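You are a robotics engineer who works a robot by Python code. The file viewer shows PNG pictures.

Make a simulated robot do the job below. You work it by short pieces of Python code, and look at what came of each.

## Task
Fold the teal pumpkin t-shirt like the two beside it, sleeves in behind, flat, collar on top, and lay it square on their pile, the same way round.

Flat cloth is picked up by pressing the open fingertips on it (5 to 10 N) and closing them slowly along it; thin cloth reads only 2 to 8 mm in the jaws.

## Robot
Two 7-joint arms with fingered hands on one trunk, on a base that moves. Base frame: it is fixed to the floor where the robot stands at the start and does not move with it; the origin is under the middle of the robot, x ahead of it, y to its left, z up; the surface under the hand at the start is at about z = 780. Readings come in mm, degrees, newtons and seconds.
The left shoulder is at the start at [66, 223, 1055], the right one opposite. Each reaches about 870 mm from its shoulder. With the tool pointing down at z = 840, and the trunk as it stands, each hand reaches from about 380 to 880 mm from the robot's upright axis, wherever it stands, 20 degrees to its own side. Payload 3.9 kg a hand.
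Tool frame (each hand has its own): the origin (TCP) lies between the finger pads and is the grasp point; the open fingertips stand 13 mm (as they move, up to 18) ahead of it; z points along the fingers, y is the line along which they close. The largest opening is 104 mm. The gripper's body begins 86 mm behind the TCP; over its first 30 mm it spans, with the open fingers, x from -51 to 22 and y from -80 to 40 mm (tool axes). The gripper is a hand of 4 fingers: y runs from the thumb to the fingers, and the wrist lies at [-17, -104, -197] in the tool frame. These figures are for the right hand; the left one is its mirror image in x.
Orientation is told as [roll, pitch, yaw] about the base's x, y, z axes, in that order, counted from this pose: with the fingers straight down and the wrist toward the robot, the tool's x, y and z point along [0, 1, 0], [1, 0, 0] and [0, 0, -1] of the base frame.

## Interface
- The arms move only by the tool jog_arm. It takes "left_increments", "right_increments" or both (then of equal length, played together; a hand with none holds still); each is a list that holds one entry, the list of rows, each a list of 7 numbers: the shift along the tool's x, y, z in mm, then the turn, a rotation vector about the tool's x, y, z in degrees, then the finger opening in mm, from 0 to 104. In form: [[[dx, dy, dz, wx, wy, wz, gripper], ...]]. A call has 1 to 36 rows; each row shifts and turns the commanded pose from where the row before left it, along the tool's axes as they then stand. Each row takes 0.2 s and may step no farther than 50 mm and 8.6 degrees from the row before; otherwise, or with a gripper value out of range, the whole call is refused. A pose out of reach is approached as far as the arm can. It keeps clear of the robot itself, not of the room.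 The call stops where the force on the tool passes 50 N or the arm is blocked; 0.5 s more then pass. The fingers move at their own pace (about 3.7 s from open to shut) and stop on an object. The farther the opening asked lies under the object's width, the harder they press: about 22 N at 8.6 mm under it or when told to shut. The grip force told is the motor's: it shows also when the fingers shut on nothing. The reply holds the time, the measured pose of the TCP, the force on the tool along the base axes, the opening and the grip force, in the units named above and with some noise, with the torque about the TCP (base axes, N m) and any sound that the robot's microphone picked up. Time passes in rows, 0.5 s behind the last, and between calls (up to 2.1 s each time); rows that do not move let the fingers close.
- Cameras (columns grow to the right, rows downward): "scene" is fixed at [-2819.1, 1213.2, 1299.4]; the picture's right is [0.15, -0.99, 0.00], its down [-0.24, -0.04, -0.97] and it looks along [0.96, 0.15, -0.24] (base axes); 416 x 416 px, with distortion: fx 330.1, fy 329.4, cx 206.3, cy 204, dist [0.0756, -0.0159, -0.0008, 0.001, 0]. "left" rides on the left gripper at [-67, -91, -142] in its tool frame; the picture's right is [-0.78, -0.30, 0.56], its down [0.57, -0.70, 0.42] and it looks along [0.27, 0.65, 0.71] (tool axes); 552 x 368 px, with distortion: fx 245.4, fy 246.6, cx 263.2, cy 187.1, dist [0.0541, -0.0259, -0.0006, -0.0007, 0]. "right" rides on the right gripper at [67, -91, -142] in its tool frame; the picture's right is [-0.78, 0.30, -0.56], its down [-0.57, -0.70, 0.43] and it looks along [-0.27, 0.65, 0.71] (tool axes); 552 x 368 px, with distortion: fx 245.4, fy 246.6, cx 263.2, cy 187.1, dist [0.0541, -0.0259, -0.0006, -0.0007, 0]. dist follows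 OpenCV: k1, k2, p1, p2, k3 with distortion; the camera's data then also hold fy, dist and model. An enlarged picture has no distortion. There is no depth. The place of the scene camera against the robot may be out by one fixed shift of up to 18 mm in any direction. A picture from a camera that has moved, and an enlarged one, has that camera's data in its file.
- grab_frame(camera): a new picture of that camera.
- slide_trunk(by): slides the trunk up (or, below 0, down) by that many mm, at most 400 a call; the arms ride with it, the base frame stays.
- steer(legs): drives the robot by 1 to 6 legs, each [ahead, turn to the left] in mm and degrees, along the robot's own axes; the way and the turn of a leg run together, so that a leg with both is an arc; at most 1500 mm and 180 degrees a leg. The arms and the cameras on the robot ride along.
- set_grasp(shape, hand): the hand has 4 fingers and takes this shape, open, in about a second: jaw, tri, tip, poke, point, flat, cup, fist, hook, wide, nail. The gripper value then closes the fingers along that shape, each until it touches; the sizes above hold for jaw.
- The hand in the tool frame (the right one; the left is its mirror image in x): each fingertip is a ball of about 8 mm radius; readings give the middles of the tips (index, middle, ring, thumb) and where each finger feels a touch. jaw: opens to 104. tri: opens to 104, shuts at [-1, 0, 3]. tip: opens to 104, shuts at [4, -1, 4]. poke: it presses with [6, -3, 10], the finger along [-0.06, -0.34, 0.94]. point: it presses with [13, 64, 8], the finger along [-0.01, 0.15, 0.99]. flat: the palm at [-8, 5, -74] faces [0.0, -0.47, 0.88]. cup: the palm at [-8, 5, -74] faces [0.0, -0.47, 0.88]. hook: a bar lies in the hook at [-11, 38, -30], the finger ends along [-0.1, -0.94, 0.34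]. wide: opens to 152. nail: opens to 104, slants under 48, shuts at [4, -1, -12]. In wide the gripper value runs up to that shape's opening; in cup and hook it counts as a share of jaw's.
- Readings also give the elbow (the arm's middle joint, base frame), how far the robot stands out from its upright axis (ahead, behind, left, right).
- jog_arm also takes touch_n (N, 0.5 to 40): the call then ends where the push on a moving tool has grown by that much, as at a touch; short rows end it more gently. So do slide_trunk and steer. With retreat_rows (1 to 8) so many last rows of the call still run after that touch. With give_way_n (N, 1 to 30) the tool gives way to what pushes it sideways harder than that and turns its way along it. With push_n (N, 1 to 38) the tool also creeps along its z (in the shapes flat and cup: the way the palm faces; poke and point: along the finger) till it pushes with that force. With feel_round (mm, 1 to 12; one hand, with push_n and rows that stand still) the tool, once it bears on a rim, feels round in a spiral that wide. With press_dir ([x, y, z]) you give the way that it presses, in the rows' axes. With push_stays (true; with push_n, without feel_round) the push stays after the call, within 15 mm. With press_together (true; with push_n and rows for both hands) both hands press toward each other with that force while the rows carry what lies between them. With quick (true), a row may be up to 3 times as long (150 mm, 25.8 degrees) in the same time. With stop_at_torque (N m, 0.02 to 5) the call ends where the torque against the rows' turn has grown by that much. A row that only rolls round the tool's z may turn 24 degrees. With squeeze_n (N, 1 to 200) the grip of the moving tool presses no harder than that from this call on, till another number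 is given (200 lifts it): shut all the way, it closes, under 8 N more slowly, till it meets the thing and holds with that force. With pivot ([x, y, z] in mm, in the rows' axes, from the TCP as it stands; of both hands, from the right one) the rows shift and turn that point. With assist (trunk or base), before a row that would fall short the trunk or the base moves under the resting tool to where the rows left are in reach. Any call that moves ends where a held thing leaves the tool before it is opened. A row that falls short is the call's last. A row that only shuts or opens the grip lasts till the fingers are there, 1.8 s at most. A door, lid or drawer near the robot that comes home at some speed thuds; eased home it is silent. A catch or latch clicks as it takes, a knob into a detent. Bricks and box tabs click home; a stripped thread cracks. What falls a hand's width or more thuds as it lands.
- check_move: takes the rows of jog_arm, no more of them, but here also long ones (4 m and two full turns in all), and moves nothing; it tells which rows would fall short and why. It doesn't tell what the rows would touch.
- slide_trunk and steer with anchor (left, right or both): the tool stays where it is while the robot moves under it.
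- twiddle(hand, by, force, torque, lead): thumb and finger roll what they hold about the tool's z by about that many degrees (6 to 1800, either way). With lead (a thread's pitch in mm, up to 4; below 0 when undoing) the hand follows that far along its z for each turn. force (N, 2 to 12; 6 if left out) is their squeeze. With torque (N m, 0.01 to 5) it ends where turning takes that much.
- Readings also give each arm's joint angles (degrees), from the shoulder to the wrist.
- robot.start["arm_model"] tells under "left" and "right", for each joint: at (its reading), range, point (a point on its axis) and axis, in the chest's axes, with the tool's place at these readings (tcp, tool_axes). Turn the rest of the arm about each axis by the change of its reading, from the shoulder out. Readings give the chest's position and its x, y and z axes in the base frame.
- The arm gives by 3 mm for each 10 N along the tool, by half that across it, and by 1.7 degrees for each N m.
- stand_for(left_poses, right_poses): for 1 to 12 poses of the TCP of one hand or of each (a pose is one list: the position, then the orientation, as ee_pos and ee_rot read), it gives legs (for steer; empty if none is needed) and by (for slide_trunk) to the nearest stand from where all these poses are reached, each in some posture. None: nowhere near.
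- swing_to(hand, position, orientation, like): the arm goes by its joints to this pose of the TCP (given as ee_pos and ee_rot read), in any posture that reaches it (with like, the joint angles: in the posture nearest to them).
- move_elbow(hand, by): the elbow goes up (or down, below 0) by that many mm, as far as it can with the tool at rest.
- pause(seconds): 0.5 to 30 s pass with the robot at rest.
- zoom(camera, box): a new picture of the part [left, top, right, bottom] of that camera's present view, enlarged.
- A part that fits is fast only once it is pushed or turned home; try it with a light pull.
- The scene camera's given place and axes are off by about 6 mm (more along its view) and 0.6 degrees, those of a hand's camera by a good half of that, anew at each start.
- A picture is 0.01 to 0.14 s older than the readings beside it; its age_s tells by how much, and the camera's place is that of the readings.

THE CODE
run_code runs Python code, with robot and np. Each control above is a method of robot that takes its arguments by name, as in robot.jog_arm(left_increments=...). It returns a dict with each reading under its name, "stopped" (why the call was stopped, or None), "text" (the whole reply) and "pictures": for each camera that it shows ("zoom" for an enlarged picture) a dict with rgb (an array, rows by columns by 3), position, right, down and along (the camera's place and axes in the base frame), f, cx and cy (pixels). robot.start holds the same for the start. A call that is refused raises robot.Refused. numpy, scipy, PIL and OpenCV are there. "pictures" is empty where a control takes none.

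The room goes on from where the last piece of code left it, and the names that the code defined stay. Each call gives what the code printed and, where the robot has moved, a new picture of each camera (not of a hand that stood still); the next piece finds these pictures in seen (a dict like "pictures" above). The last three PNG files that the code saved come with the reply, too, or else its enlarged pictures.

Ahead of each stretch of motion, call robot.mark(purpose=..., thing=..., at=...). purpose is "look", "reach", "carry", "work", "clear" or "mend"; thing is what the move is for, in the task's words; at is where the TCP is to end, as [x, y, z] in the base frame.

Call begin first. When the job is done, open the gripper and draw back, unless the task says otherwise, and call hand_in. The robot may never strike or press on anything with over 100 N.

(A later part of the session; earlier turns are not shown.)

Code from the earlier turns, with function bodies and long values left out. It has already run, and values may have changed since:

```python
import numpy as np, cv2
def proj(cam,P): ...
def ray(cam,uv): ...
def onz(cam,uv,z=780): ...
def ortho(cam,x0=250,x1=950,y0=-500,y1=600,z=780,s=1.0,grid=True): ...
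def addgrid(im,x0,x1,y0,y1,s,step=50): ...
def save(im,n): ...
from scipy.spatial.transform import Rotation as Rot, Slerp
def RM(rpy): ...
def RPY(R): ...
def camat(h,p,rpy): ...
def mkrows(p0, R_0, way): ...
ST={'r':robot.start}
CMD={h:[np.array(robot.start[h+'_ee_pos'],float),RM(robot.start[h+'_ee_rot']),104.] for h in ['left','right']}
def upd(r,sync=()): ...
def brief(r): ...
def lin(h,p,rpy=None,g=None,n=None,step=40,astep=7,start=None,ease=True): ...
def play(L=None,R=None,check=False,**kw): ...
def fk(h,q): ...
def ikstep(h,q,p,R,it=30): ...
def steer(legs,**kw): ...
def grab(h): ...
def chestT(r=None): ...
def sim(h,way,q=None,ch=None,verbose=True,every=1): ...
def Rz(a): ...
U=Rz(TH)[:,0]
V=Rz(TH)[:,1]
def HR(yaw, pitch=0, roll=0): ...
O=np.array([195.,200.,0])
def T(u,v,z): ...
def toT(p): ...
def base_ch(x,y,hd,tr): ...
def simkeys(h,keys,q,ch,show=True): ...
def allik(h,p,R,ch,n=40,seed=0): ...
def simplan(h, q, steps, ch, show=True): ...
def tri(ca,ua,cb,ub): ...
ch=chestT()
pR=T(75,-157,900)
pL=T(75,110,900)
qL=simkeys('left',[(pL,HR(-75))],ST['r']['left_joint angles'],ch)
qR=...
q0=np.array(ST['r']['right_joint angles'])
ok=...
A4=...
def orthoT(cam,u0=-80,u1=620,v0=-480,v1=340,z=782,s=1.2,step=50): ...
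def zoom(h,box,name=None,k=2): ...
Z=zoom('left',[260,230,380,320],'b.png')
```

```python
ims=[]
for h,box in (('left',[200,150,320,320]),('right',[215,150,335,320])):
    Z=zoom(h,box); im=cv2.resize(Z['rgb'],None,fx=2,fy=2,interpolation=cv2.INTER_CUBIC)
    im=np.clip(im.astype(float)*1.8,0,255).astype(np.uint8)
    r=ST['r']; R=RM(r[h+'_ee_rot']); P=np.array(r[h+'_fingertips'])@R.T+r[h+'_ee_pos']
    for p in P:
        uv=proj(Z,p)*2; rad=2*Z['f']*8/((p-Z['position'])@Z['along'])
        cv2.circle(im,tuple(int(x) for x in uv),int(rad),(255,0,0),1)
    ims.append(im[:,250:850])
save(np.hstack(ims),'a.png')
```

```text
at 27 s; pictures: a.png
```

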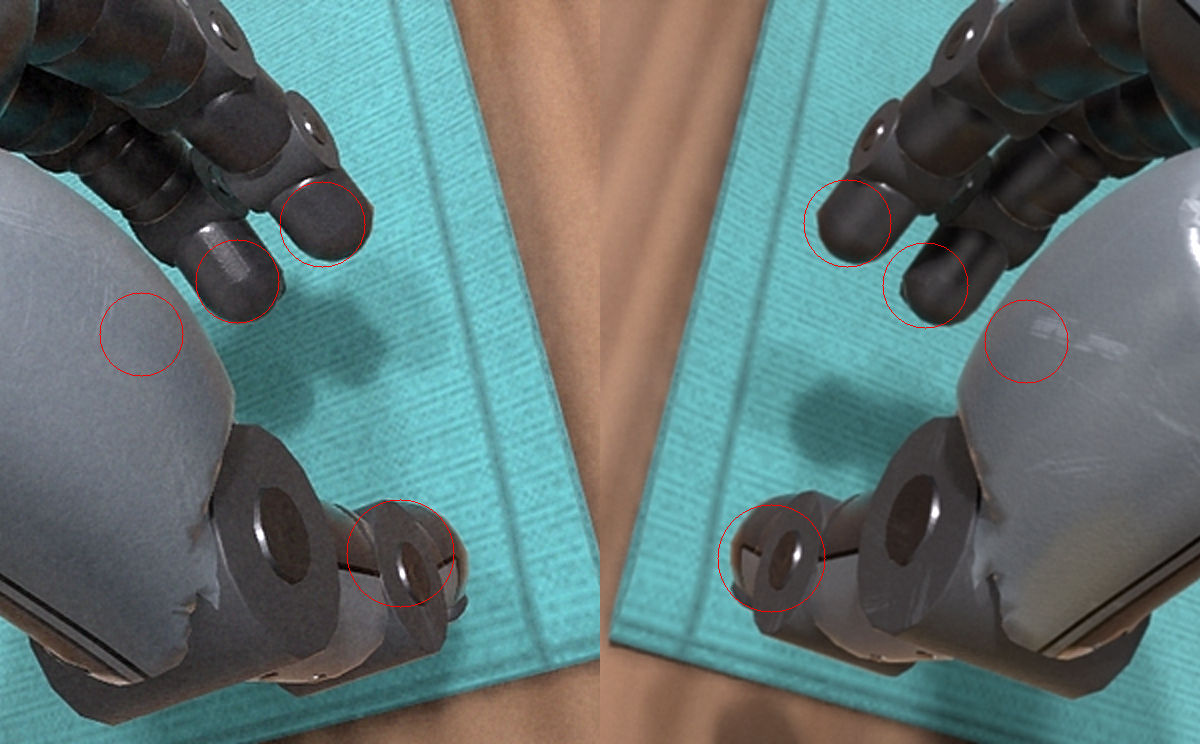

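```python
def hold(h,n,g=None):
    p,R,g0=CMD[h]; return [(p.copy(),R,g0 if g is None else g)]*n
def show(r):
    for h in ['left','right']:
        print(h,'T',toT(r[h+'_ee_pos']).round(1),'cmd',toT(CMD[h][0]).round(1),[ (k,v) for k,v in r.items() if k.startswith(h) and ('touch' in k or 'finger' in k)],r[h+'_joint angles'])
gL=T(81,110,805); gR=T(89,-146,805)
robot.mark(purpose='reach',thing='hem corners of the teal t-shirt',at=T(81,110,796).round().tolist())
r=play(L=lin('left',gL,HR(-85),n=4),R=lin('right',gR,HR(85),n=4))
r=play(L=hold('left',7),R=hold('right',7),push_n=7)
print(r['text'])
```

```text
t 28.5 stopped None
  left [265.6, 316.9, 804.5] [0.0, 0.0, -79.7] F [0.0, 0.2, 0.0] open 44.2 grip 0.1 elb [-15.1, 622.0, 916.8]
  right [297.4, 62.3, 804.6] [0.1, -0.3, 90.5] F [-0.2, 0.1, 0.0] open 43.9 grip 0.1 elb [14.8, -208.0, 919.0]
t 30.4 stopped None
  left [265.4, 316.4, 792.1] [0.2, -0.5, -79.6] F [1.0, -0.1, 6.9] open 44.2 grip 0.0 elb [-19.0, 620.9, 911.9]
  right [297.0, 63.1, 795.6] [-0.2, -0.6, 90.6] F [-0.6, -0.8, 8.1] open 42.2 grip 0.1 elb [11.9, -207.0, 915.1]
clock: 30.4
left_ee_pos: [265.4, 316.4, 792.1]
left_ee_rot: [0.2, -0.5, -79.6]
left_contact_force: [1.0, -0.1, 6.9]
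left_mean force: [0.43, 0.02, 2.84]
left_wrist_torque: [-0.2, -0.01, 0.03]
left_opening: 44.2
left_grip_force: 0.0
left_shape: jaw
left_fingertips: [[-8.5, 29.8, 4.7], [11.0, 29.7, 3.6], [32.3, 30.2, 0.3], [-1.0, -31.0, 2.9]]
left_joint angles: [37.1, 46.1, -34.2, 112.3, 81.0, -75.6, -29.8]
left_elbow: [-19.0, 620.9, 911.9]
right_ee_pos: [297.0, 63.1, 795.6]
right_ee_rot: [-0.2, -0.6, 90.6]
right_contact_force: [-0.6, -0.8, 8.1]
right_mean force: [-0.2, -0.33, 3.72]
right_wrist_torque: [0.09, -0.01, -0.05]
right_opening: 42.2
right_grip_force: 0.1
right_shape: jaw
right_fingertips: [[9.5, 29.3, 3.8], [-10.6, 30.5, 4.4], [-32.5, 29.4, 0.7], [0.5, -30.6, 3.1]]
right_joint angles: [29.6, 51.8, -20.5, 107.5, 89.9, -83.5, -45.3]
right_elbow: [11.9, -207.0, 915.1]
left joints allow a turn about the tool's z of: [160.0, -120.0]
right joints allow a turn about the tool's z of: [130.0, -150.0]
trunk travel left (down, up): [-508.0, 432.0]
robot x, y, heading: [-243.6, 201.1, 4.7]
stands out: [590.0, 240.0, 480.0, 510.0]
chest position: [-247.5, 203.2, 1055.5]
chest axes: [[0.9968, 0.0798, 0.0013], [-0.0798, 0.9968, 0.0], [-0.0013, -0.0001, 1.0]]
stops so far: 2
at 30 s; pictures: scene, right, left
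```

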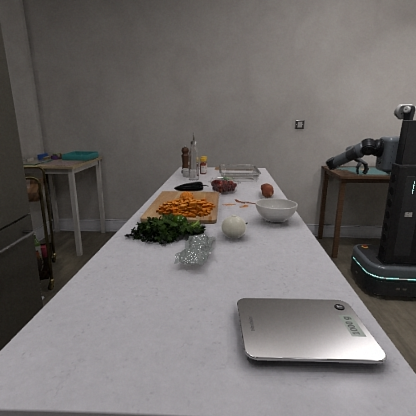

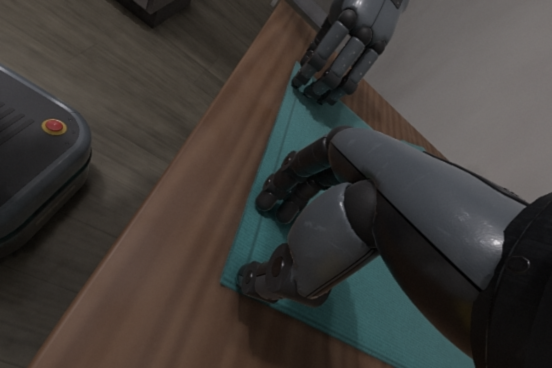

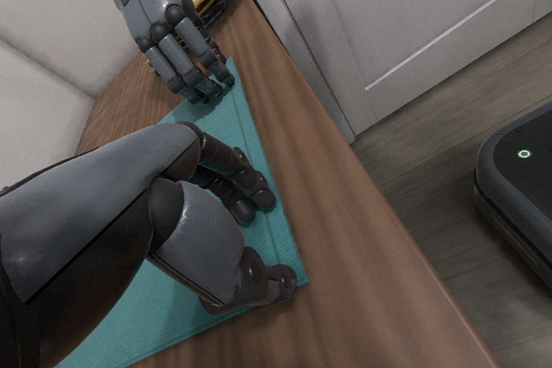

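```python
def closerows(h,tilt,g0=44,stepg=4,pre=2,post=3):
    p,R,_=CMD[h]; R2=R@Rot.from_euler('x',tilt,degrees=True).as_matrix()
    gs=[g0]*pre+list(np.arange(g0-stepg,11.9,-stepg))+[0]*post
    return [(p.copy(),R2,float(g)) for g in gs]
robot.mark(purpose='work',thing='pinch the hem corners of the teal t-shirt',at=T(81,110,793).round().tolist())
r=play(L=closerows('left',-2),R=closerows('right',-0.7),push_n=7)
show(r); print(r['left_wrist_torque'],r['right_wrist_torque'])
zoom('left',[210,170,340,320],'a.png'); zoom('right',[195,170,325,320],'b.png')
```

```text
t 34.5 stopped None
  left [265.3, 314.6, 791.2] [0.3, -2.6, -79.7] F [0.3, -3.9, 7.7] open 9.2 grip 21.8 elb [-24.0, 621.9, 908.1]
  right [296.5, 65.5, 794.8] [-0.4, -1.4, 90.6] F [-0.2, 5.1, 7.1] open 11.2 grip 21.7 elb [11.0, -207.0, 913.1]
left T [ 80.6 107.6 791.2] cmd [ 80.6 107.6 791.2] [('left_fingertips', [[-7.9, 12.1, 4.0], [11.1, 13.1, 2.1], [29.5, 8.5, 0.6], [-0.4, -1.2, -1.0]])] [35.9, 46.0, -33.3, 112.4, 81.8, -74.2, -31.0]
right T [  88.6 -143.3  794.8] cmd [  88.6 -143.3  794.8] [('right_fingertips', [[7.9, 15.0, 4.5], [-11.9, 13.9, 3.2], [-30.0, 9.2, -0.4], [1.0, -2.6, -0.7]])] [29.1, 51.7, -20.2, 107.7, 90.2, -82.9, -45.6]
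[-0.19, 0.03, -0.02] [0.14, 0.0, -0.06]
at 35 s; pictures: scene, right, left, a.png, b.png
```

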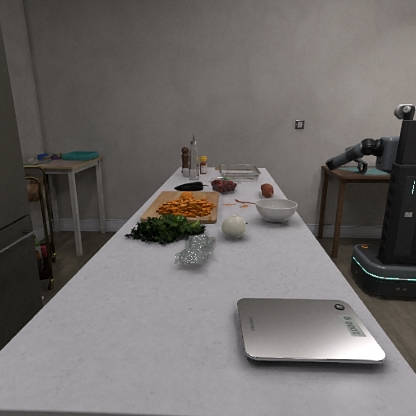

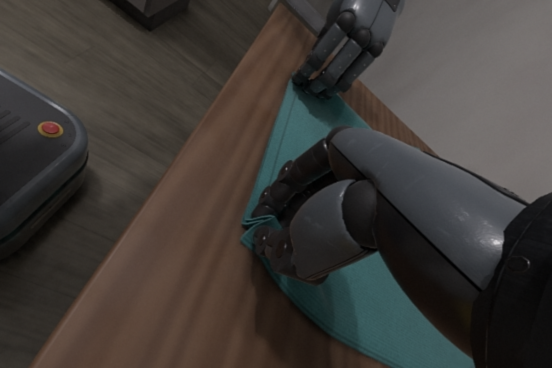

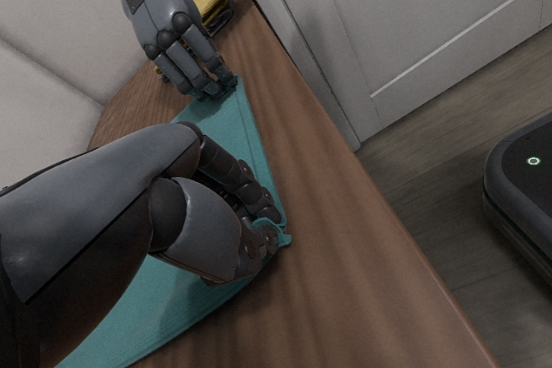

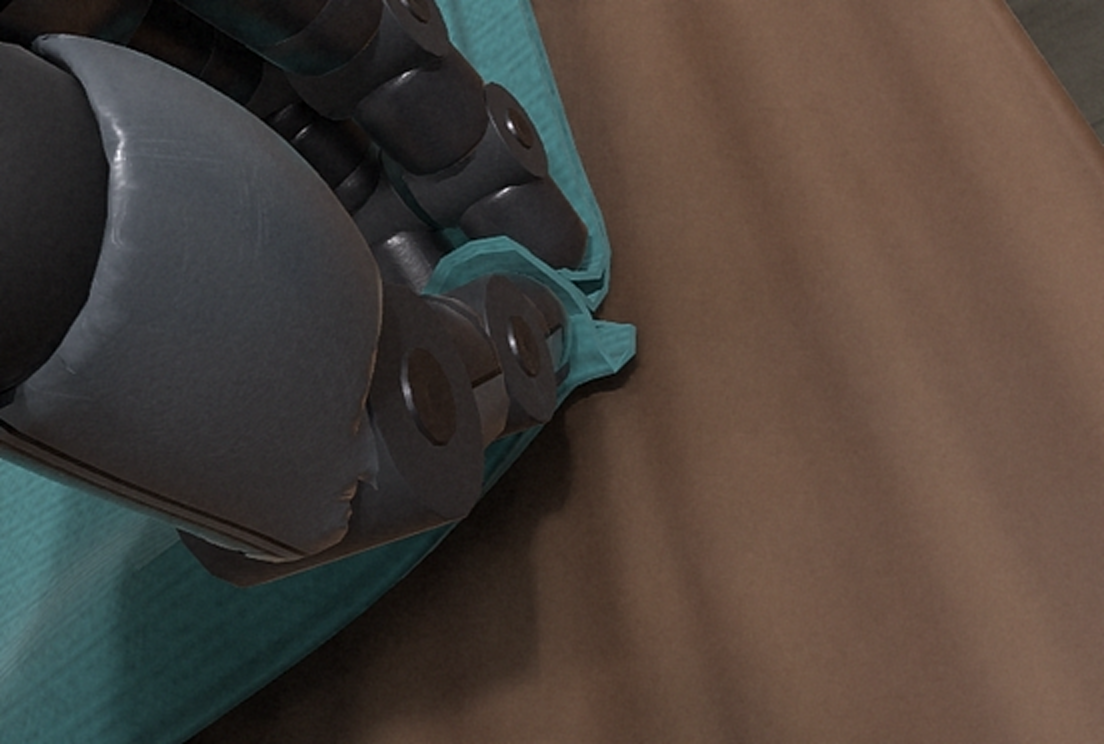

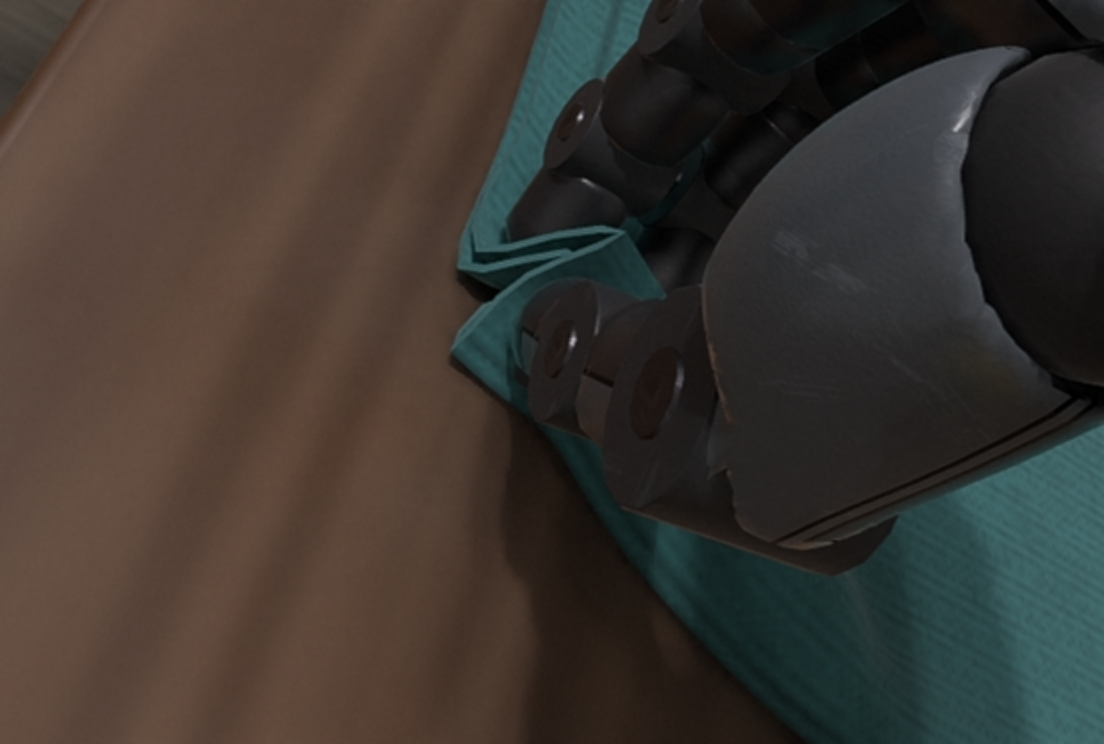

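```python
def path(h,keys,g=None,step=30,astep=6,n=None,ease=True):
    # smooth spline through keys [(p,R)...] from the commanded pose
    from scipy.interpolate import CubicSpline
    p0,Ra,g0=CMD[h]; g=g0 if g is None else g
    P=np.array([p0]+[k[0] for k in keys],float); Rs=Rot.from_matrix(np.array([Ra]+[k[1] for k in keys]))
    d=np.linalg.norm(np.diff(P,axis=0),axis=1); a=np.degrees((Rs[:-1].inv()*Rs[1:]).magnitude())
    c=np.r_[0,np.cumsum(np.maximum(np.maximum(d/step,a/astep),1e-3))]
    if n is None: n=int(np.ceil(c[-1]*1.15))
    cs=CubicSpline(c,P,bc_type='natural'); sl=Slerp(c,Rs); out=[]
    for i in range(1,n+1):
        t=i/n
        if ease: t=0.6*t+0.4*(3*t*t-2*t**3)
        s=min(t*c[-1],c[-1]); out.append((cs(s),sl(s).as_matrix(),g))
    return out
def trunk(by,**kw):
    r=robot.slide_trunk(by=by,**kw); upd(r,['left','right']); brief(r); return r
robot.mark(purpose='work',thing='turn the teal t-shirt face down: lift it by the hem',at=T(-32,121,1238).round().tolist())
L=path('left',[(T(76,105,830),HR(-85)),(T(35,112,915),HR(-83)),(T(-30,121,990),HR(-80))],g=0,n=11)
R=path('right',[(T(84,-139,833),HR(85)),(T(43,-131,918),HR(83)),(T(-22,-122,993),HR(80))],g=0,n=11)
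play(L=L,R=R,check=True)
o=sim('left',L,every=100);o=sim('right',R,every=100)
r=play(L=L,R=R)
if not r['stopped'] and min(r['left_opening'],r['right_opening'])>4:
    r=trunk(248)
show(r)
zoom('scene',[300,90,416,206],'a.png')
```

```text
every row is in reach
left fingertips at the last pose, as now bent (base frame): [[151.0, 305.0, 982.0], [170.0, 309.0, 983.0], [187.0, 318.0, 985.0], [154.0, 319.0, 987.0]]
right fingertips at the last pose, as now bent (base frame): [[179.0, 92.0, 985.0], [198.0, 89.0, 986.0], [217.0, 82.0, 989.0], [185.0, 73.0, 990.0]]
left [264. 313. 806.] err 0 [ 38.  46. -33. 113.  82. -76. -29.] elb [-19. 622. 914.] wr [ 260.  424. 1000.]
left [154. 318. 990.] err 0 [ 44.  57. -12. 136. 100. -90.  -1.] elb [-19. 658. 979.] wr [ 143.  423. 1187.]
right [295.  67. 810.] err 0 [ 30.  52. -20. 109.  91. -84. -44.] elb [  13. -208.  919.] wr [ 312.  -40. 1005.]
right [184.  76. 993.] err 0 [ 34.  63.   1. 132. 109. -94. -13.] elb [   8. -242.  978.] wr [ 193.  -29. 1190.]
t 37.5 stopped None
  left [155.2, 318.6, 986.2] [-0.3, 0.7, -74.5] F [0.3, -1.3, -0.1] open 5.0 grip 21.9 elb [-17.8, 658.1, 979.0]
  right [186.1, 76.5, 988.8] [0.1, 0.5, 85.1] F [-0.5, 1.3, -0.2] open 10.6 grip 21.9 elb [9.0, -242.2, 975.9]
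t 41.4 stopped None
  left [156.0, 318.2, 1233.0] [-0.4, 0.7, -74.6] F [0.0, -1.0, -0.5] open 4.6 grip 22.1 elb [-18.2, 656.8, 1225.0]
  right [187.2, 76.7, 1235.5] [0.2, 0.5, 85.1] F [-0.7, 0.7, -1.1] open 10.6 grip 21.9 elb [10.2, -242.1, 1224.2]
left T [ -27.9  121.3 1233. ] cmd [ -27.9  121.3 1233. ] [('left_fingertips', [[-7.9, 12.1, 4.0], [10.8, 10.9, 4.1], [29.6, 4.6, 1.1], [0.1, -1.2, -0.3]])] [44.4, 56.7, -12.8, 136.1, 100.0, -90.1, -0.4]
right T [ -19.2 -122.1 1235.5] cmd [ -19.2 -122.1 1235.5] [('right_fingertips', [[8.2, 14.7, 4.5], [-11.9, 13.9, 3.2], [-30.1, 8.0, -0.7], [1.0, -2.6, -0.7]])] [34.1, 62.8, 0.4, 131.9, 108.5, -93.8, -13.3]
at 42 s; pictures: scene, right, left, a.png
```

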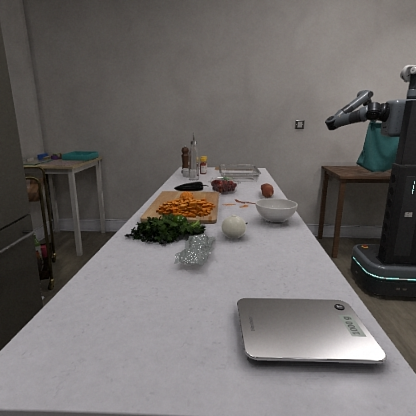

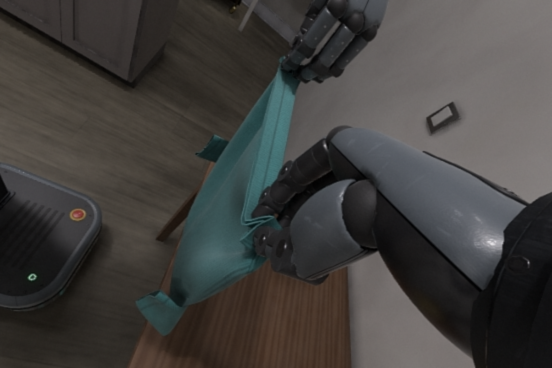

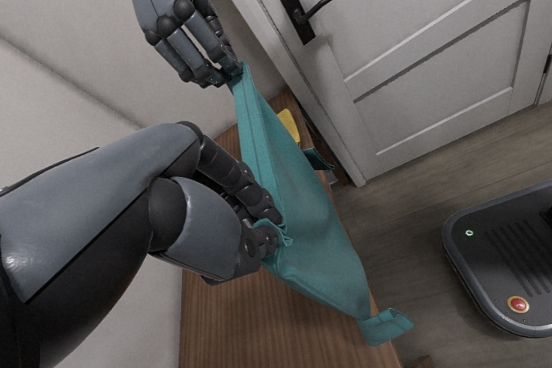

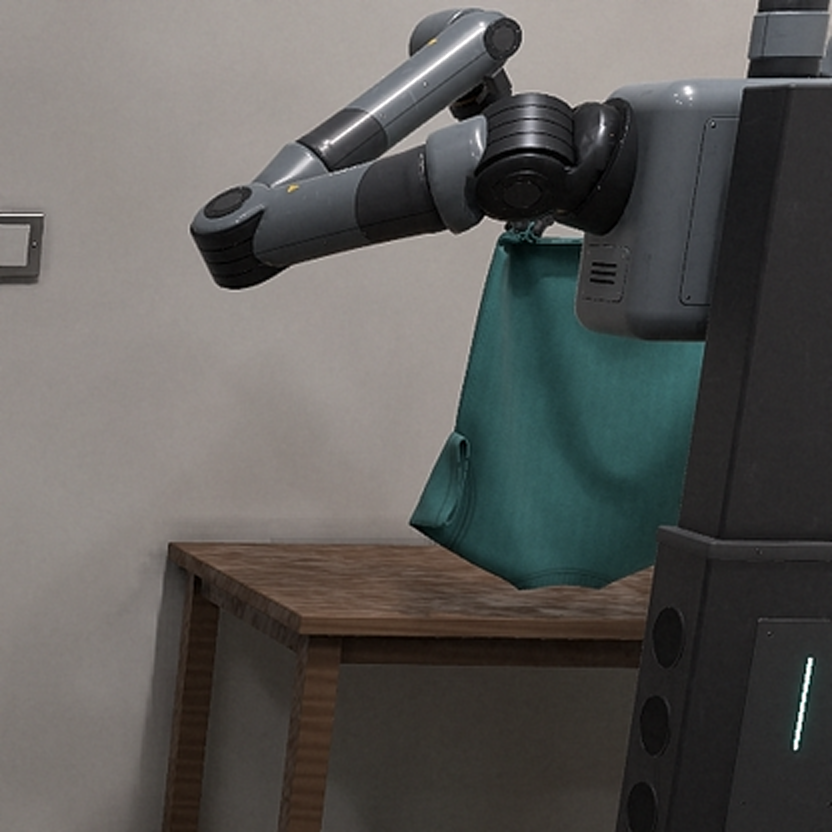

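```python
Za=zoom('left',[225,150,425,360],'a.png'); Zb=zoom('right',[120,120,320,345],'b.png'); Zc=zoom('left',[240,200,310,270],'c.png')
c=grab('left')
print(proj(Za,[T(0,0,800),T(-20,0,800),T(-40,0,800),T(20,0,800),T(0,160,1000),T(-20,160,1000)]).round()*2)
print(proj(Zb,[T(0,0,800),T(-20,0,800),T(-40,0,800),T(20,0,800),T(0,-160,1000),T(-20,-160,1000)]).round()*2)
```

```text
[[636. 340.]
 [666. 328.]
 [696. 318.]
 [608. 350.]
 [628. 602.]
 [680. 588.]]
[[396. 412.]
 [368. 402.]
 [338. 392.]
 [422. 422.]
 [394. 654.]
 [344. 642.]]
at 43 s; pictures: a.png, b.png, c.png
```

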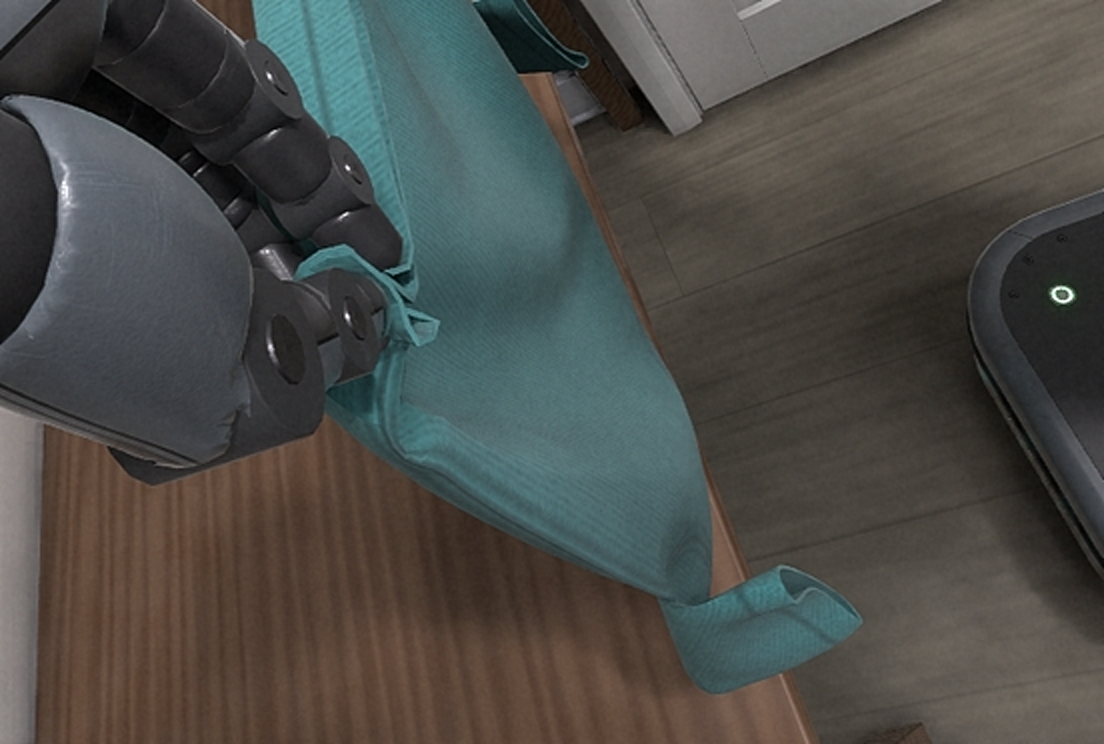

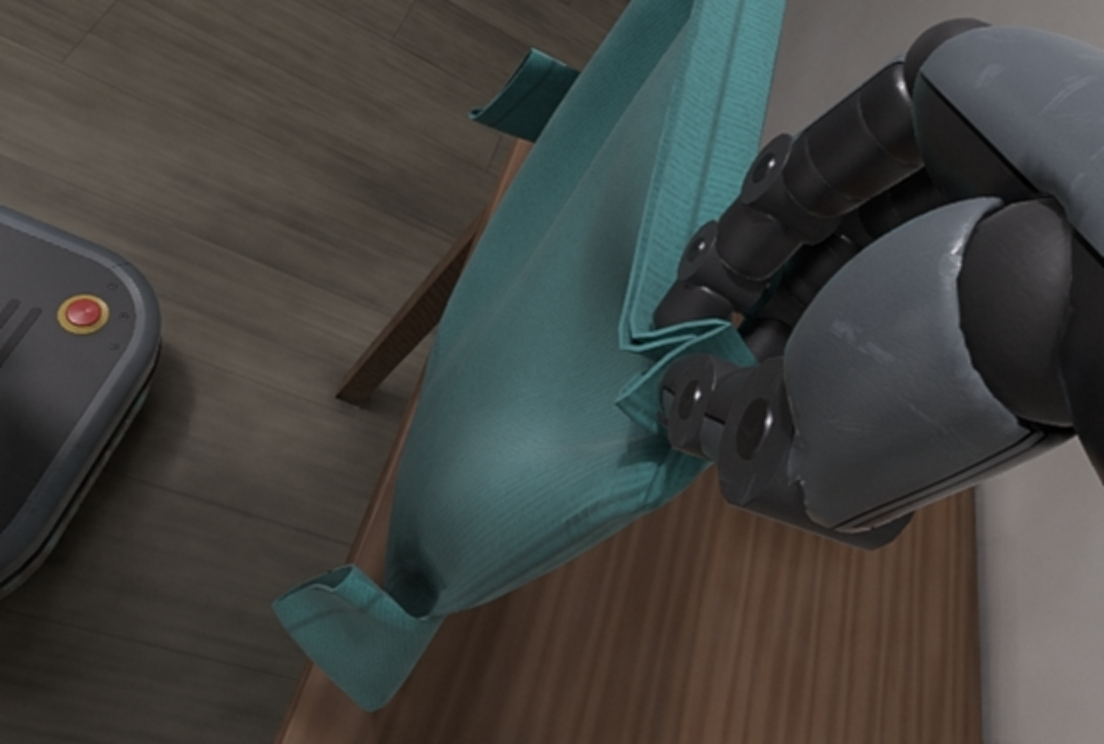

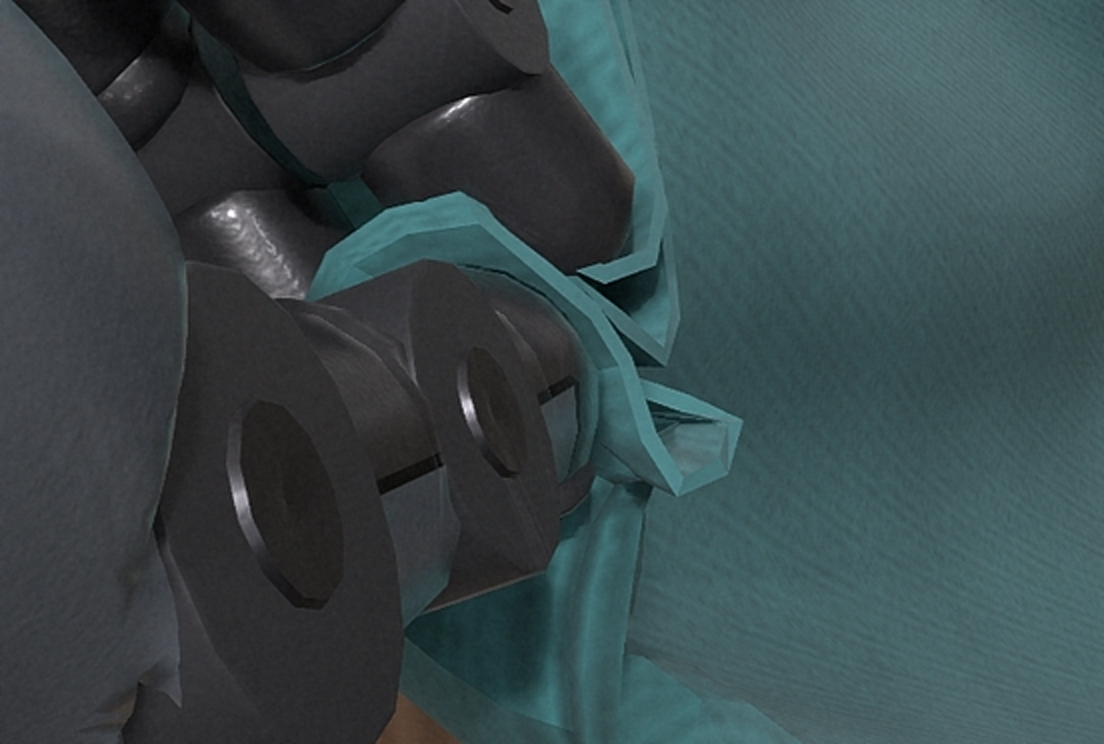

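```python
print(toT(onz(Zb,np.array([[160,325],[140,270],[90,240],[0,207],[135,400]])/2,230)).round(), toT(onz(Zb,np.array([[336,397],[362,402]])/2,0)).round(), toT(np.r_[ST['r']['robot x, y, heading'][:2],0]))
ch=chestT()
for h,sg,du,dv in (('left',1,0,0),('right',-1,8,0)):
    steps=[('a',T(-45+du,sg*120,1225),HR(-80*sg,0)),('t',-150),('b',150),('a',T(230+du,sg*120,990),HR(-80*sg,15)),('a',T(350+du,sg*120,805),HR(-75*sg,25))]
    simplan(h,ST['r'][h+'_joint angles'],steps,ch)
    steps=[('a',T(-45+du,sg*120,1225),HR(-80*sg,0)),('t',-150),('b',190),('a',T(240+du,sg*120,990),HR(-80*sg,15)),('a',T(350+du,sg*120,805),HR(-75*sg,30))]
    simplan(h,ST['r'][h+'_joint angles'],steps,ch)
```

```text
[[-205.  196.  230.]
 [-257.  251.  230.]
 [-321.  264.  230.]
 [-417.  261.  230.]
 [-186.  103.  230.]] [[ 44. 264.   0.]
 [ 84. 271.   0.]] [-436.72281745   41.61827388    0.        ]
l [ -45.  120. 1225.] err 0 [ 41.  58. -11. 140. 100. -89.   1.] elb [ -29.  662. 1218.] ymin 662 wr [ 128.  421. 1422.]
l [230. 120. 990.] err 0 [ 49.  46. -28. 104.  97. -91. -16.] elb [ 172.  624. 1055.] ymin 624 wr [ 452.  451. 1180.]
l [350. 120. 805.] err 3 [ 69.  16. -41.  26.  91. -86. -53.] elb [ 252.  463. 1078.] ymin 463 wr [593. 463. 988.]
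l [ -45.  120. 1225.] err 0 [ 41.  58. -11. 140. 100. -89.   1.] elb [ -29.  662. 1218.] ymin 662 wr [ 128.  421. 1422.]
l [240. 120. 990.] err 0 [ 46.  48. -26. 112.  98. -90. -13.] elb [ 195.  641. 1048.] ymin 641 wr [ 462.  452. 1180.]
l [350. 120. 805.] err 0 [ 59.  24. -41.  48.  93. -89. -40.] elb [ 268.  517. 1041.] ymin 517 wr [611. 465. 981.]
r [ -37. -120. 1225.] err 0 [ 29.  63.   3. 136. 109. -92. -13.] elb [  -5. -248. 1215.] ymin -248 wr [ 177.  -28. 1422.]
r [ 238. -120.  990.] err 0 [ 46.  51. -23. 100. 101. -96. -25.] elb [ 219. -170. 1059.] ymin -230 wr [ 502.    2. 1180.]
r [ 358. -120.  805.] err 16 [ 72.  17. -40.  14.  91. -91. -64.] elb [ 292.   25. 1098.] ymin -161 wr [629.  15. 993.]
r [ -37. -120. 1225.] err 0 [ 29.  63.   3. 136. 109. -92. -13.] elb [  -5. -248. 1215.] ymin -248 wr [ 177.  -28. 1422.]
r [ 248. -120.  990.] err 0 [ 42.  53. -20. 108. 103. -95. -22.] elb [ 241. -183. 1053.] ymin -226 wr [ 512.    3. 1180.]
r [ 358. -120.  805.] err 0 [ 62.  24. -38.  36.  92. -94. -52.] elb [ 319.  -23. 1060.] ymin -175 wr [661.  17. 981.]
at 43 s; pictures: none, as the robot has not moved
```

```python
robot.mark(purpose='work',thing='turn the teal t-shirt face down: lay it over the table edge',at=T(350,120,805).round().tolist())
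r=play(L=lin('left',T(-45,120,1228),HR(-80),n=3),R=lin('right',T(-37,-120,1231),HR(80),n=3))
r=trunk(-138)
show(r)
zoom('scene',[310,110,416,216],'a.png')
```

```text
t 43.9 stopped None
  left [139.0, 315.6, 1228.8] [0.1, 0.1, -74.6] F [0.1, -0.7, -0.2] open 4.6 grip 22.2 elb [-28.0, 662.1, 1219.9]
  right [168.1, 76.6, 1231.6] [0.2, 0.4, 85.1] F [-0.5, 0.8, -0.2] open 10.6 grip 22.0 elb [-2.1, -248.0, 1218.8]
t 46.5 stopped None
  left [139.3, 315.3, 1091.4] [0.0, 0.0, -74.6] F [0.3, -0.6, -0.2] open 4.6 grip 22.7 elb [-27.1, 661.9, 1081.7]
  right [169.1, 76.9, 1094.2] [0.2, 0.4, 85.1] F [0.0, 0.6, -0.6] open 10.6 grip 22.3 elb [-1.0, -247.1, 1080.9]
left T [ -44.8  120.  1091.4] cmd [ -44.8  120.  1091.4] [('left_fingertips', [[-7.9, 12.1, 4.0], [10.8, 10.9, 4.1], [29.6, 4.6, 1.1], [0.1, -1.2, -0.3]])] [41.8, 57.4, -10.9, 140.0, 100.0, -89.1, 1.0]
right T [ -37.2 -120.2 1094.2] cmd [ -37.2 -120.2 1094.2] [('right_fingertips', [[8.2, 14.7, 4.5], [-11.9, 13.9, 3.2], [-30.1, 8.0, -0.7], [1.0, -2.6, -0.7]])] [31.0, 63.2, 3.3, 135.6, 109.3, -93.5, -11.9]
at 47 s; pictures: scene, right, left, a.png
```

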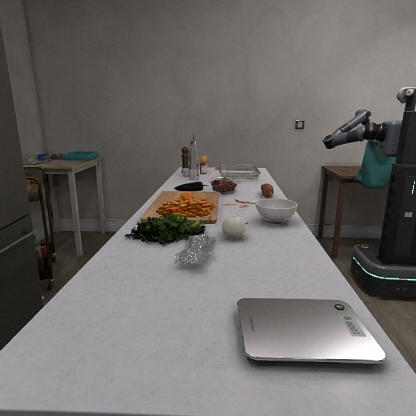

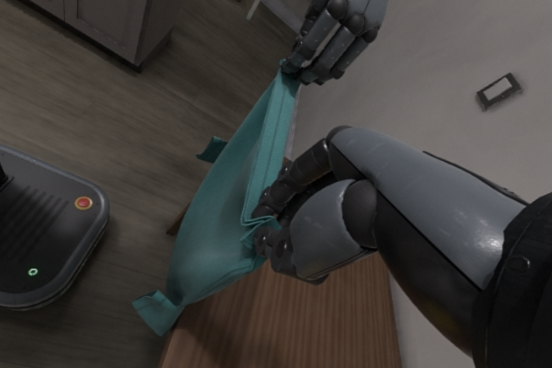

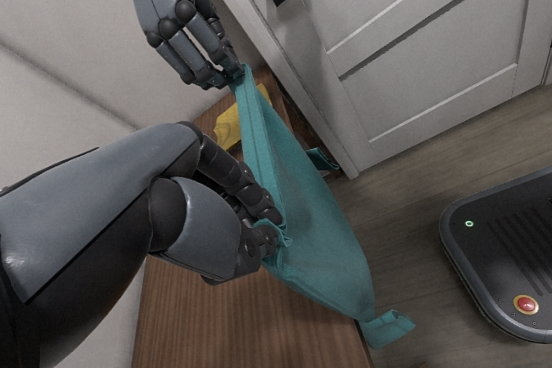

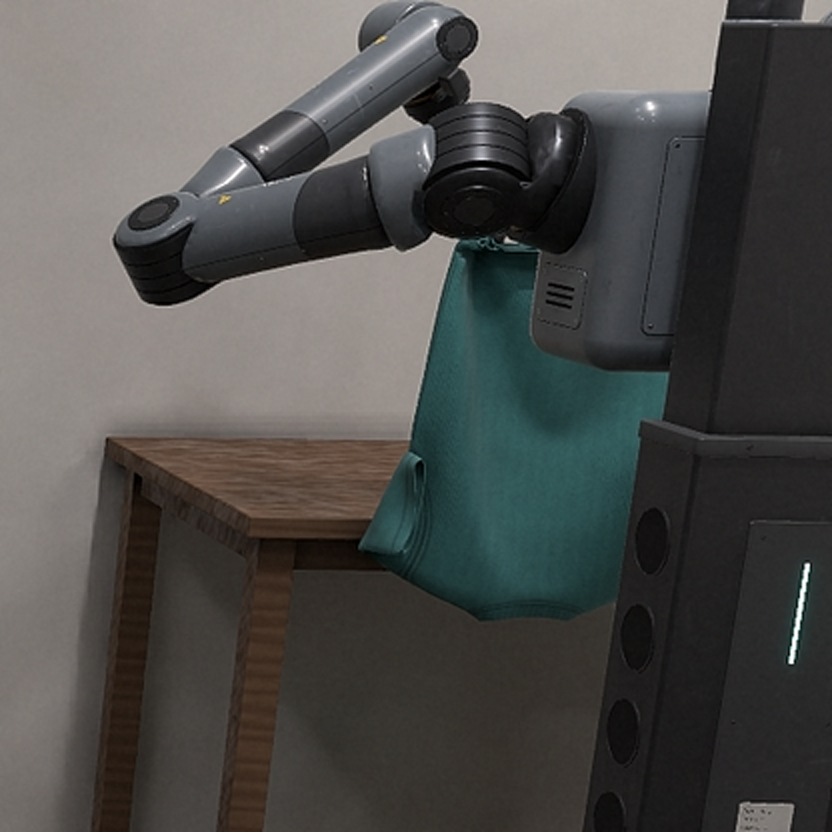

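```python
r=steer([[190,0]])
show(r)
for h in CMD: CMD[h][2]=0
if not r['stopped']:
    L=path('left',[(T(240,120,1005),HR(-80,10)),(T(305,120,915),HR(-78,20)),(T(335,120,840),HR(-75,28))],g=0,n=14)
    R=path('right',[(T(248,-120,1008),HR(80,10)),(T(313,-120,918),HR(78,20)),(T(343,-120,843),HR(75,28))],g=0,n=14)
    o=sim('left',L,every=100);o=sim('right',R,every=100)
    r=play(L=L,R=R); show(r)
B1={h:grab(h) for h in ['left','right']}
save(np.hstack([orthoT(B1['left'],-100,450,-320,320,785,1),orthoT(B1['right'],-100,450,-320,320,785,1)]),'b.png')
zoom('scene',[316,130,406,220],'a.png')
```

```text
t 48.9 stopped None
  left [327.8, 329.9, 1090.0] [0.1, 0.1, -74.6] F [0.1, -0.6, -0.2] open 4.6 grip 22.1 elb [159.8, 676.8, 1082.1]
  right [357.5, 91.5, 1093.7] [0.3, 0.5, 85.1] F [0.3, 0.9, -0.5] open 10.6 grip 22.5 elb [185.9, -231.9, 1081.0]
  base [-58.9, 220.6, 4.7] [460.0, 240.0, 520.0, 550.0]
left T [ 144.2  117.1 1090. ] cmd [ 144.2  117.1 1090. ] [('left_fingertips', [[-7.9, 12.1, 4.0], [10.8, 10.9, 4.1], [29.6, 4.6, 1.1], [0.1, -1.2, -0.3]])] [41.6, 57.4, -11.1, 140.2, 99.7, -88.9, 0.9]
right T [ 151.8 -123.  1093.7] cmd [ 151.8 -123.  1093.7] [('right_fingertips', [[8.2, 14.7, 4.5], [-11.9, 13.9, 3.2], [-30.1, 8.0, -0.7], [1.0, -2.6, -0.7]])] [30.9, 63.2, 3.4, 135.6, 109.3, -93.5, -12.0]
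left [ 340.  331. 1080.] err 0 [ 42.  57. -13. 138.  99. -89.  -1.] elb [ 163.  674. 1079.] wr [ 332.  437. 1277.]
left [517. 350. 840.] err 0 [ 54.  30. -39.  64.  92. -88. -33.] elb [ 249.  550. 1043.] wr [ 590.  463. 1019.]
right [ 369.   93. 1084.] err 0 [ 32.  63.   0. 133. 108. -93. -13.] elb [ 193. -228. 1079.] wr [ 383.  -11. 1281.]
right [548. 112. 843.] err 0 [ 55.  32. -36.  57.  93. -94. -42.] elb [ 299.  -73. 1053.] wr [ 640.   15. 1022.]
t 52.4 stopped None
  left [517.2, 350.6, 840.3] [-27.1, 6.9, -71.6] F [0.0, -0.7, 0.1] open 4.6 grip 22.0 elb [248.1, 549.1, 1042.1]
  right [546.8, 112.3, 842.9] [27.2, 7.0, 82.0] F [0.2, 0.8, 0.2] open 10.6 grip 21.9 elb [298.1, -72.0, 1052.0]
left T [334.7 120.2 840.3] cmd [335. 120. 840.] [('left_fingertips', [[-7.9, 12.1, 4.0], [10.8, 10.9, 4.1], [29.6, 4.6, 1.1], [0.1, -1.2, -0.3]])] [54.0, 29.1, -38.6, 63.5, 91.8, -88.7, -33.5]
right T [ 342.2 -119.8  842.9] cmd [ 343. -120.  843.] [('right_fingertips', [[8.2, 14.7, 4.5], [-11.9, 13.9, 3.2], [-30.1, 8.0, -0.7], [1.0, -2.6, -0.7]])] [54.5, 31.9, -34.8, 57.0, 91.8, -94.4, -42.1]
at 53 s; pictures: scene, right, left, b.png, a.png
```

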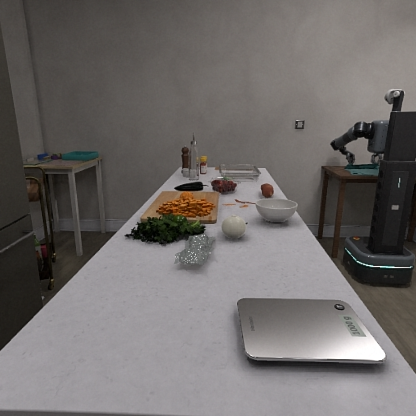

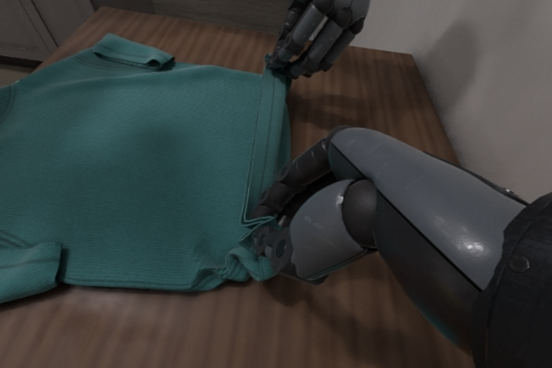

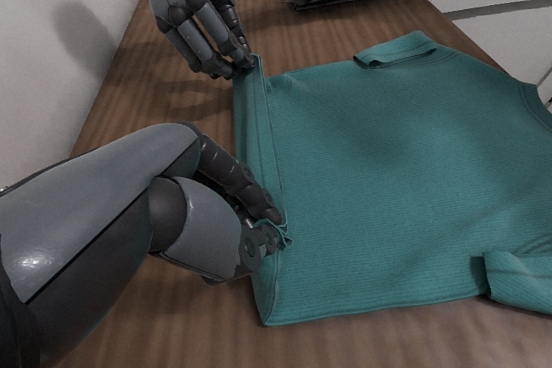

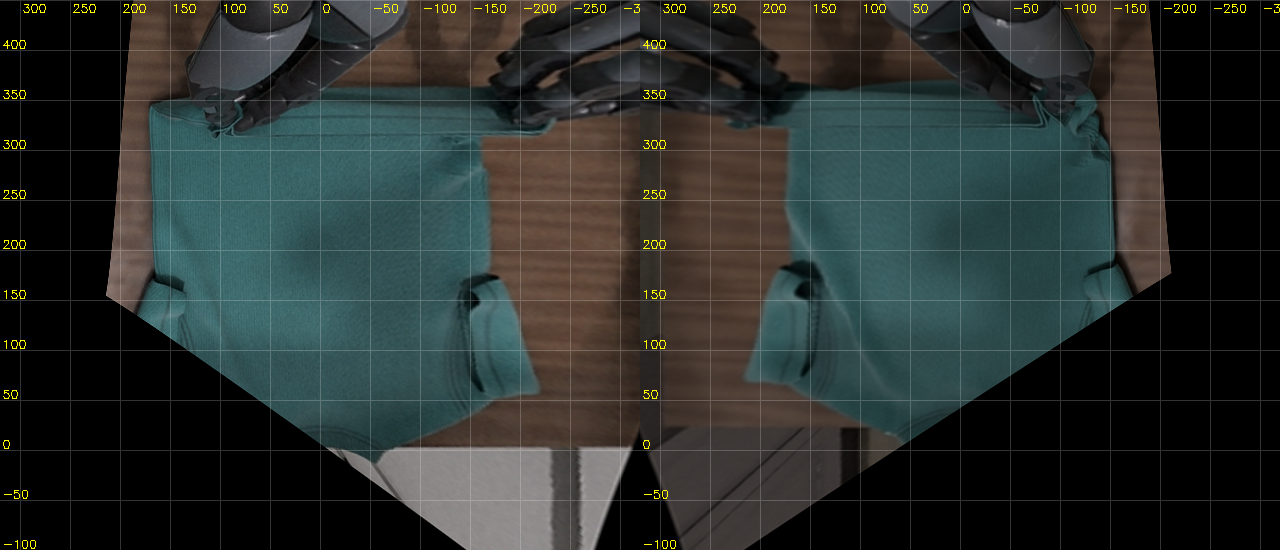

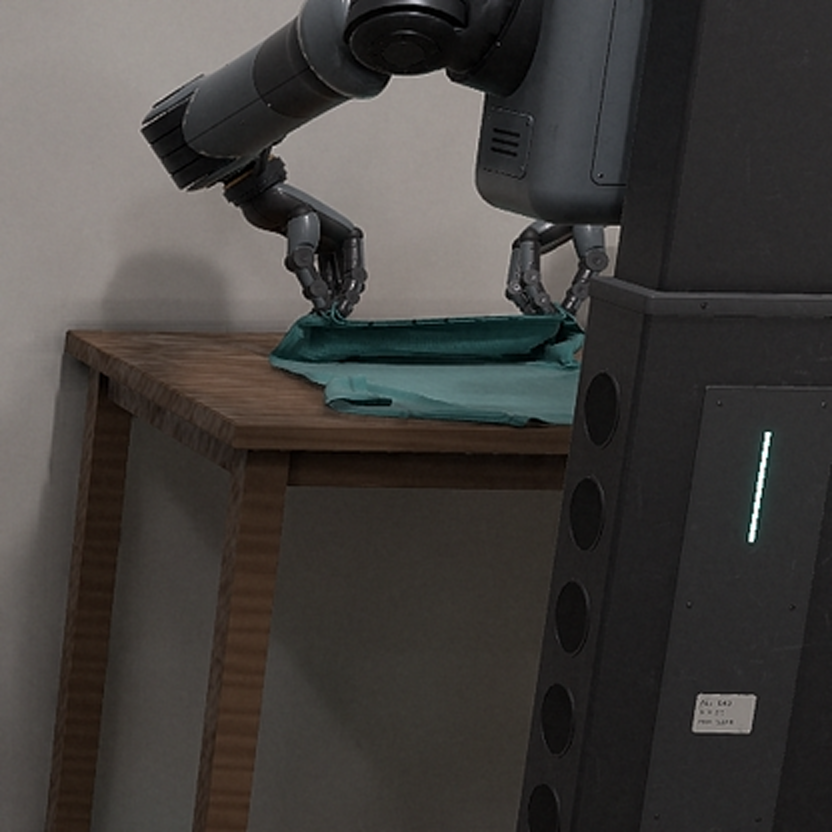

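```python
L=path('left',[(T(370,121,830),HR(-72,24)),(T(394,122,817),HR(-68,20))],g=0,n=6)
R=path('right',[(T(378,-120,833),HR(72,24)),(T(402,-121,820),HR(68,20))],g=0,n=6)
L+= [(L[-1][0],L[-1][1],44)]; R+=[(R[-1][0],R[-1][1],44)]
o=sim('left',L,every=100);o=sim('right',R,every=100)
cm=play(L=L,R=R,check=True)
if 'every row is in reach' in cm['text']:
    robot.mark(purpose='work',thing='lay the hem of the teal t-shirt down',at=T(394,122,817).round().tolist())
    r=play(L=L,R=R)
    robot.mark(purpose='clear',thing='teal t-shirt',at=T(385,135,915).round().tolist())
    r=play(L=lin('left',T(385,135,915),HR(-72,12),n=5),R=lin('right',T(393,-130,918),HR(72,12),n=5)); show(r)
B2={h:grab(h) for h in ['left','right']}
save(np.hstack([orthoT(B2['left'],-60,500,-320,320,785,1),orthoT(B2['right'],-60,500,-320,320,785,1)]),'b.png')
zoom('scene',[316,130,406,220],'a.png')
```

```text
left [526. 351. 838.] err 0 [ 55.  28. -39.  61.  91. -88. -34.] elb [ 252.  544. 1045.] wr [ 594.  463. 1019.]
left [576. 358. 817.] err 0 [ 59.  24. -41.  50.  86. -79. -38.] elb [ 266.  519. 1056.] wr [ 611.  465. 1010.]
right [556. 113. 841.] err 0 [ 56.  31. -35.  54.  91. -93. -43.] elb [ 302.  -65. 1056.] wr [ 644.   16. 1022.]
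right [606. 117. 820.] err 0 [ 62.  26. -37.  39.  86. -84. -49.] elb [ 316.  -30. 1073.] wr [ 661.   18. 1013.]
every row is in reach
left fingertips at the last pose, as now bent (base frame): [[572.0, 343.0, 816.0], [588.0, 353.0, 810.0], [602.0, 367.0, 807.0], [575.0, 359.0, 818.0]]
right fingertips at the last pose, as now bent (base frame): [[601.0, 132.0, 818.0], [618.0, 127.0, 813.0], [635.0, 116.0, 810.0], [604.0, 114.0, 823.0]]
t 54.8 stopped None
  left [575.5, 357.8, 818.1] [-18.5, 7.3, -63.9] F [-0.2, -0.1, -0.1] open 44.9 grip 0.1 elb [265.0, 521.2, 1055.1]
  right [605.2, 117.0, 820.5] [18.8, 7.2, 74.5] F [-0.2, 0.2, 0.2] open 44.6 grip 0.0 elb [314.9, -32.0, 1069.9]
t 56.3 stopped None
  left [564.3, 370.3, 916.1] [-11.3, 3.6, -67.2] F [0.0, 0.0, -0.4] open 44.9 grip 0.0 elb [244.9, 578.9, 1067.1]
  right [597.0, 106.8, 918.8] [11.3, 3.5, 77.8] F [-0.4, -0.2, 0.3] open 44.6 grip 0.0 elb [296.9, -101.0, 1074.0]
left T [383.5 135.5 916.1] cmd [385. 135. 915.] [('left_fingertips', [[-9.8, 29.8, 4.6], [11.6, 29.6, 3.7], [32.8, 30.1, 0.8], [0.0, -30.8, 2.7]])] [55.8, 36.3, -36.0, 75.2, 86.8, -82.7, -30.9]
right T [ 391.7 -129.9  918.8] cmd [ 393. -130.  918.] [('right_fingertips', [[9.8, 29.7, 4.4], [-11.5, 29.8, 3.3], [-32.4, 30.2, 1.0], [0.1, -30.9, 3.2]])] [55.9, 38.6, -31.9, 68.9, 88.6, -87.5, -39.9]
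at 56 s; pictures: scene, right, left, b.png, a.png
```

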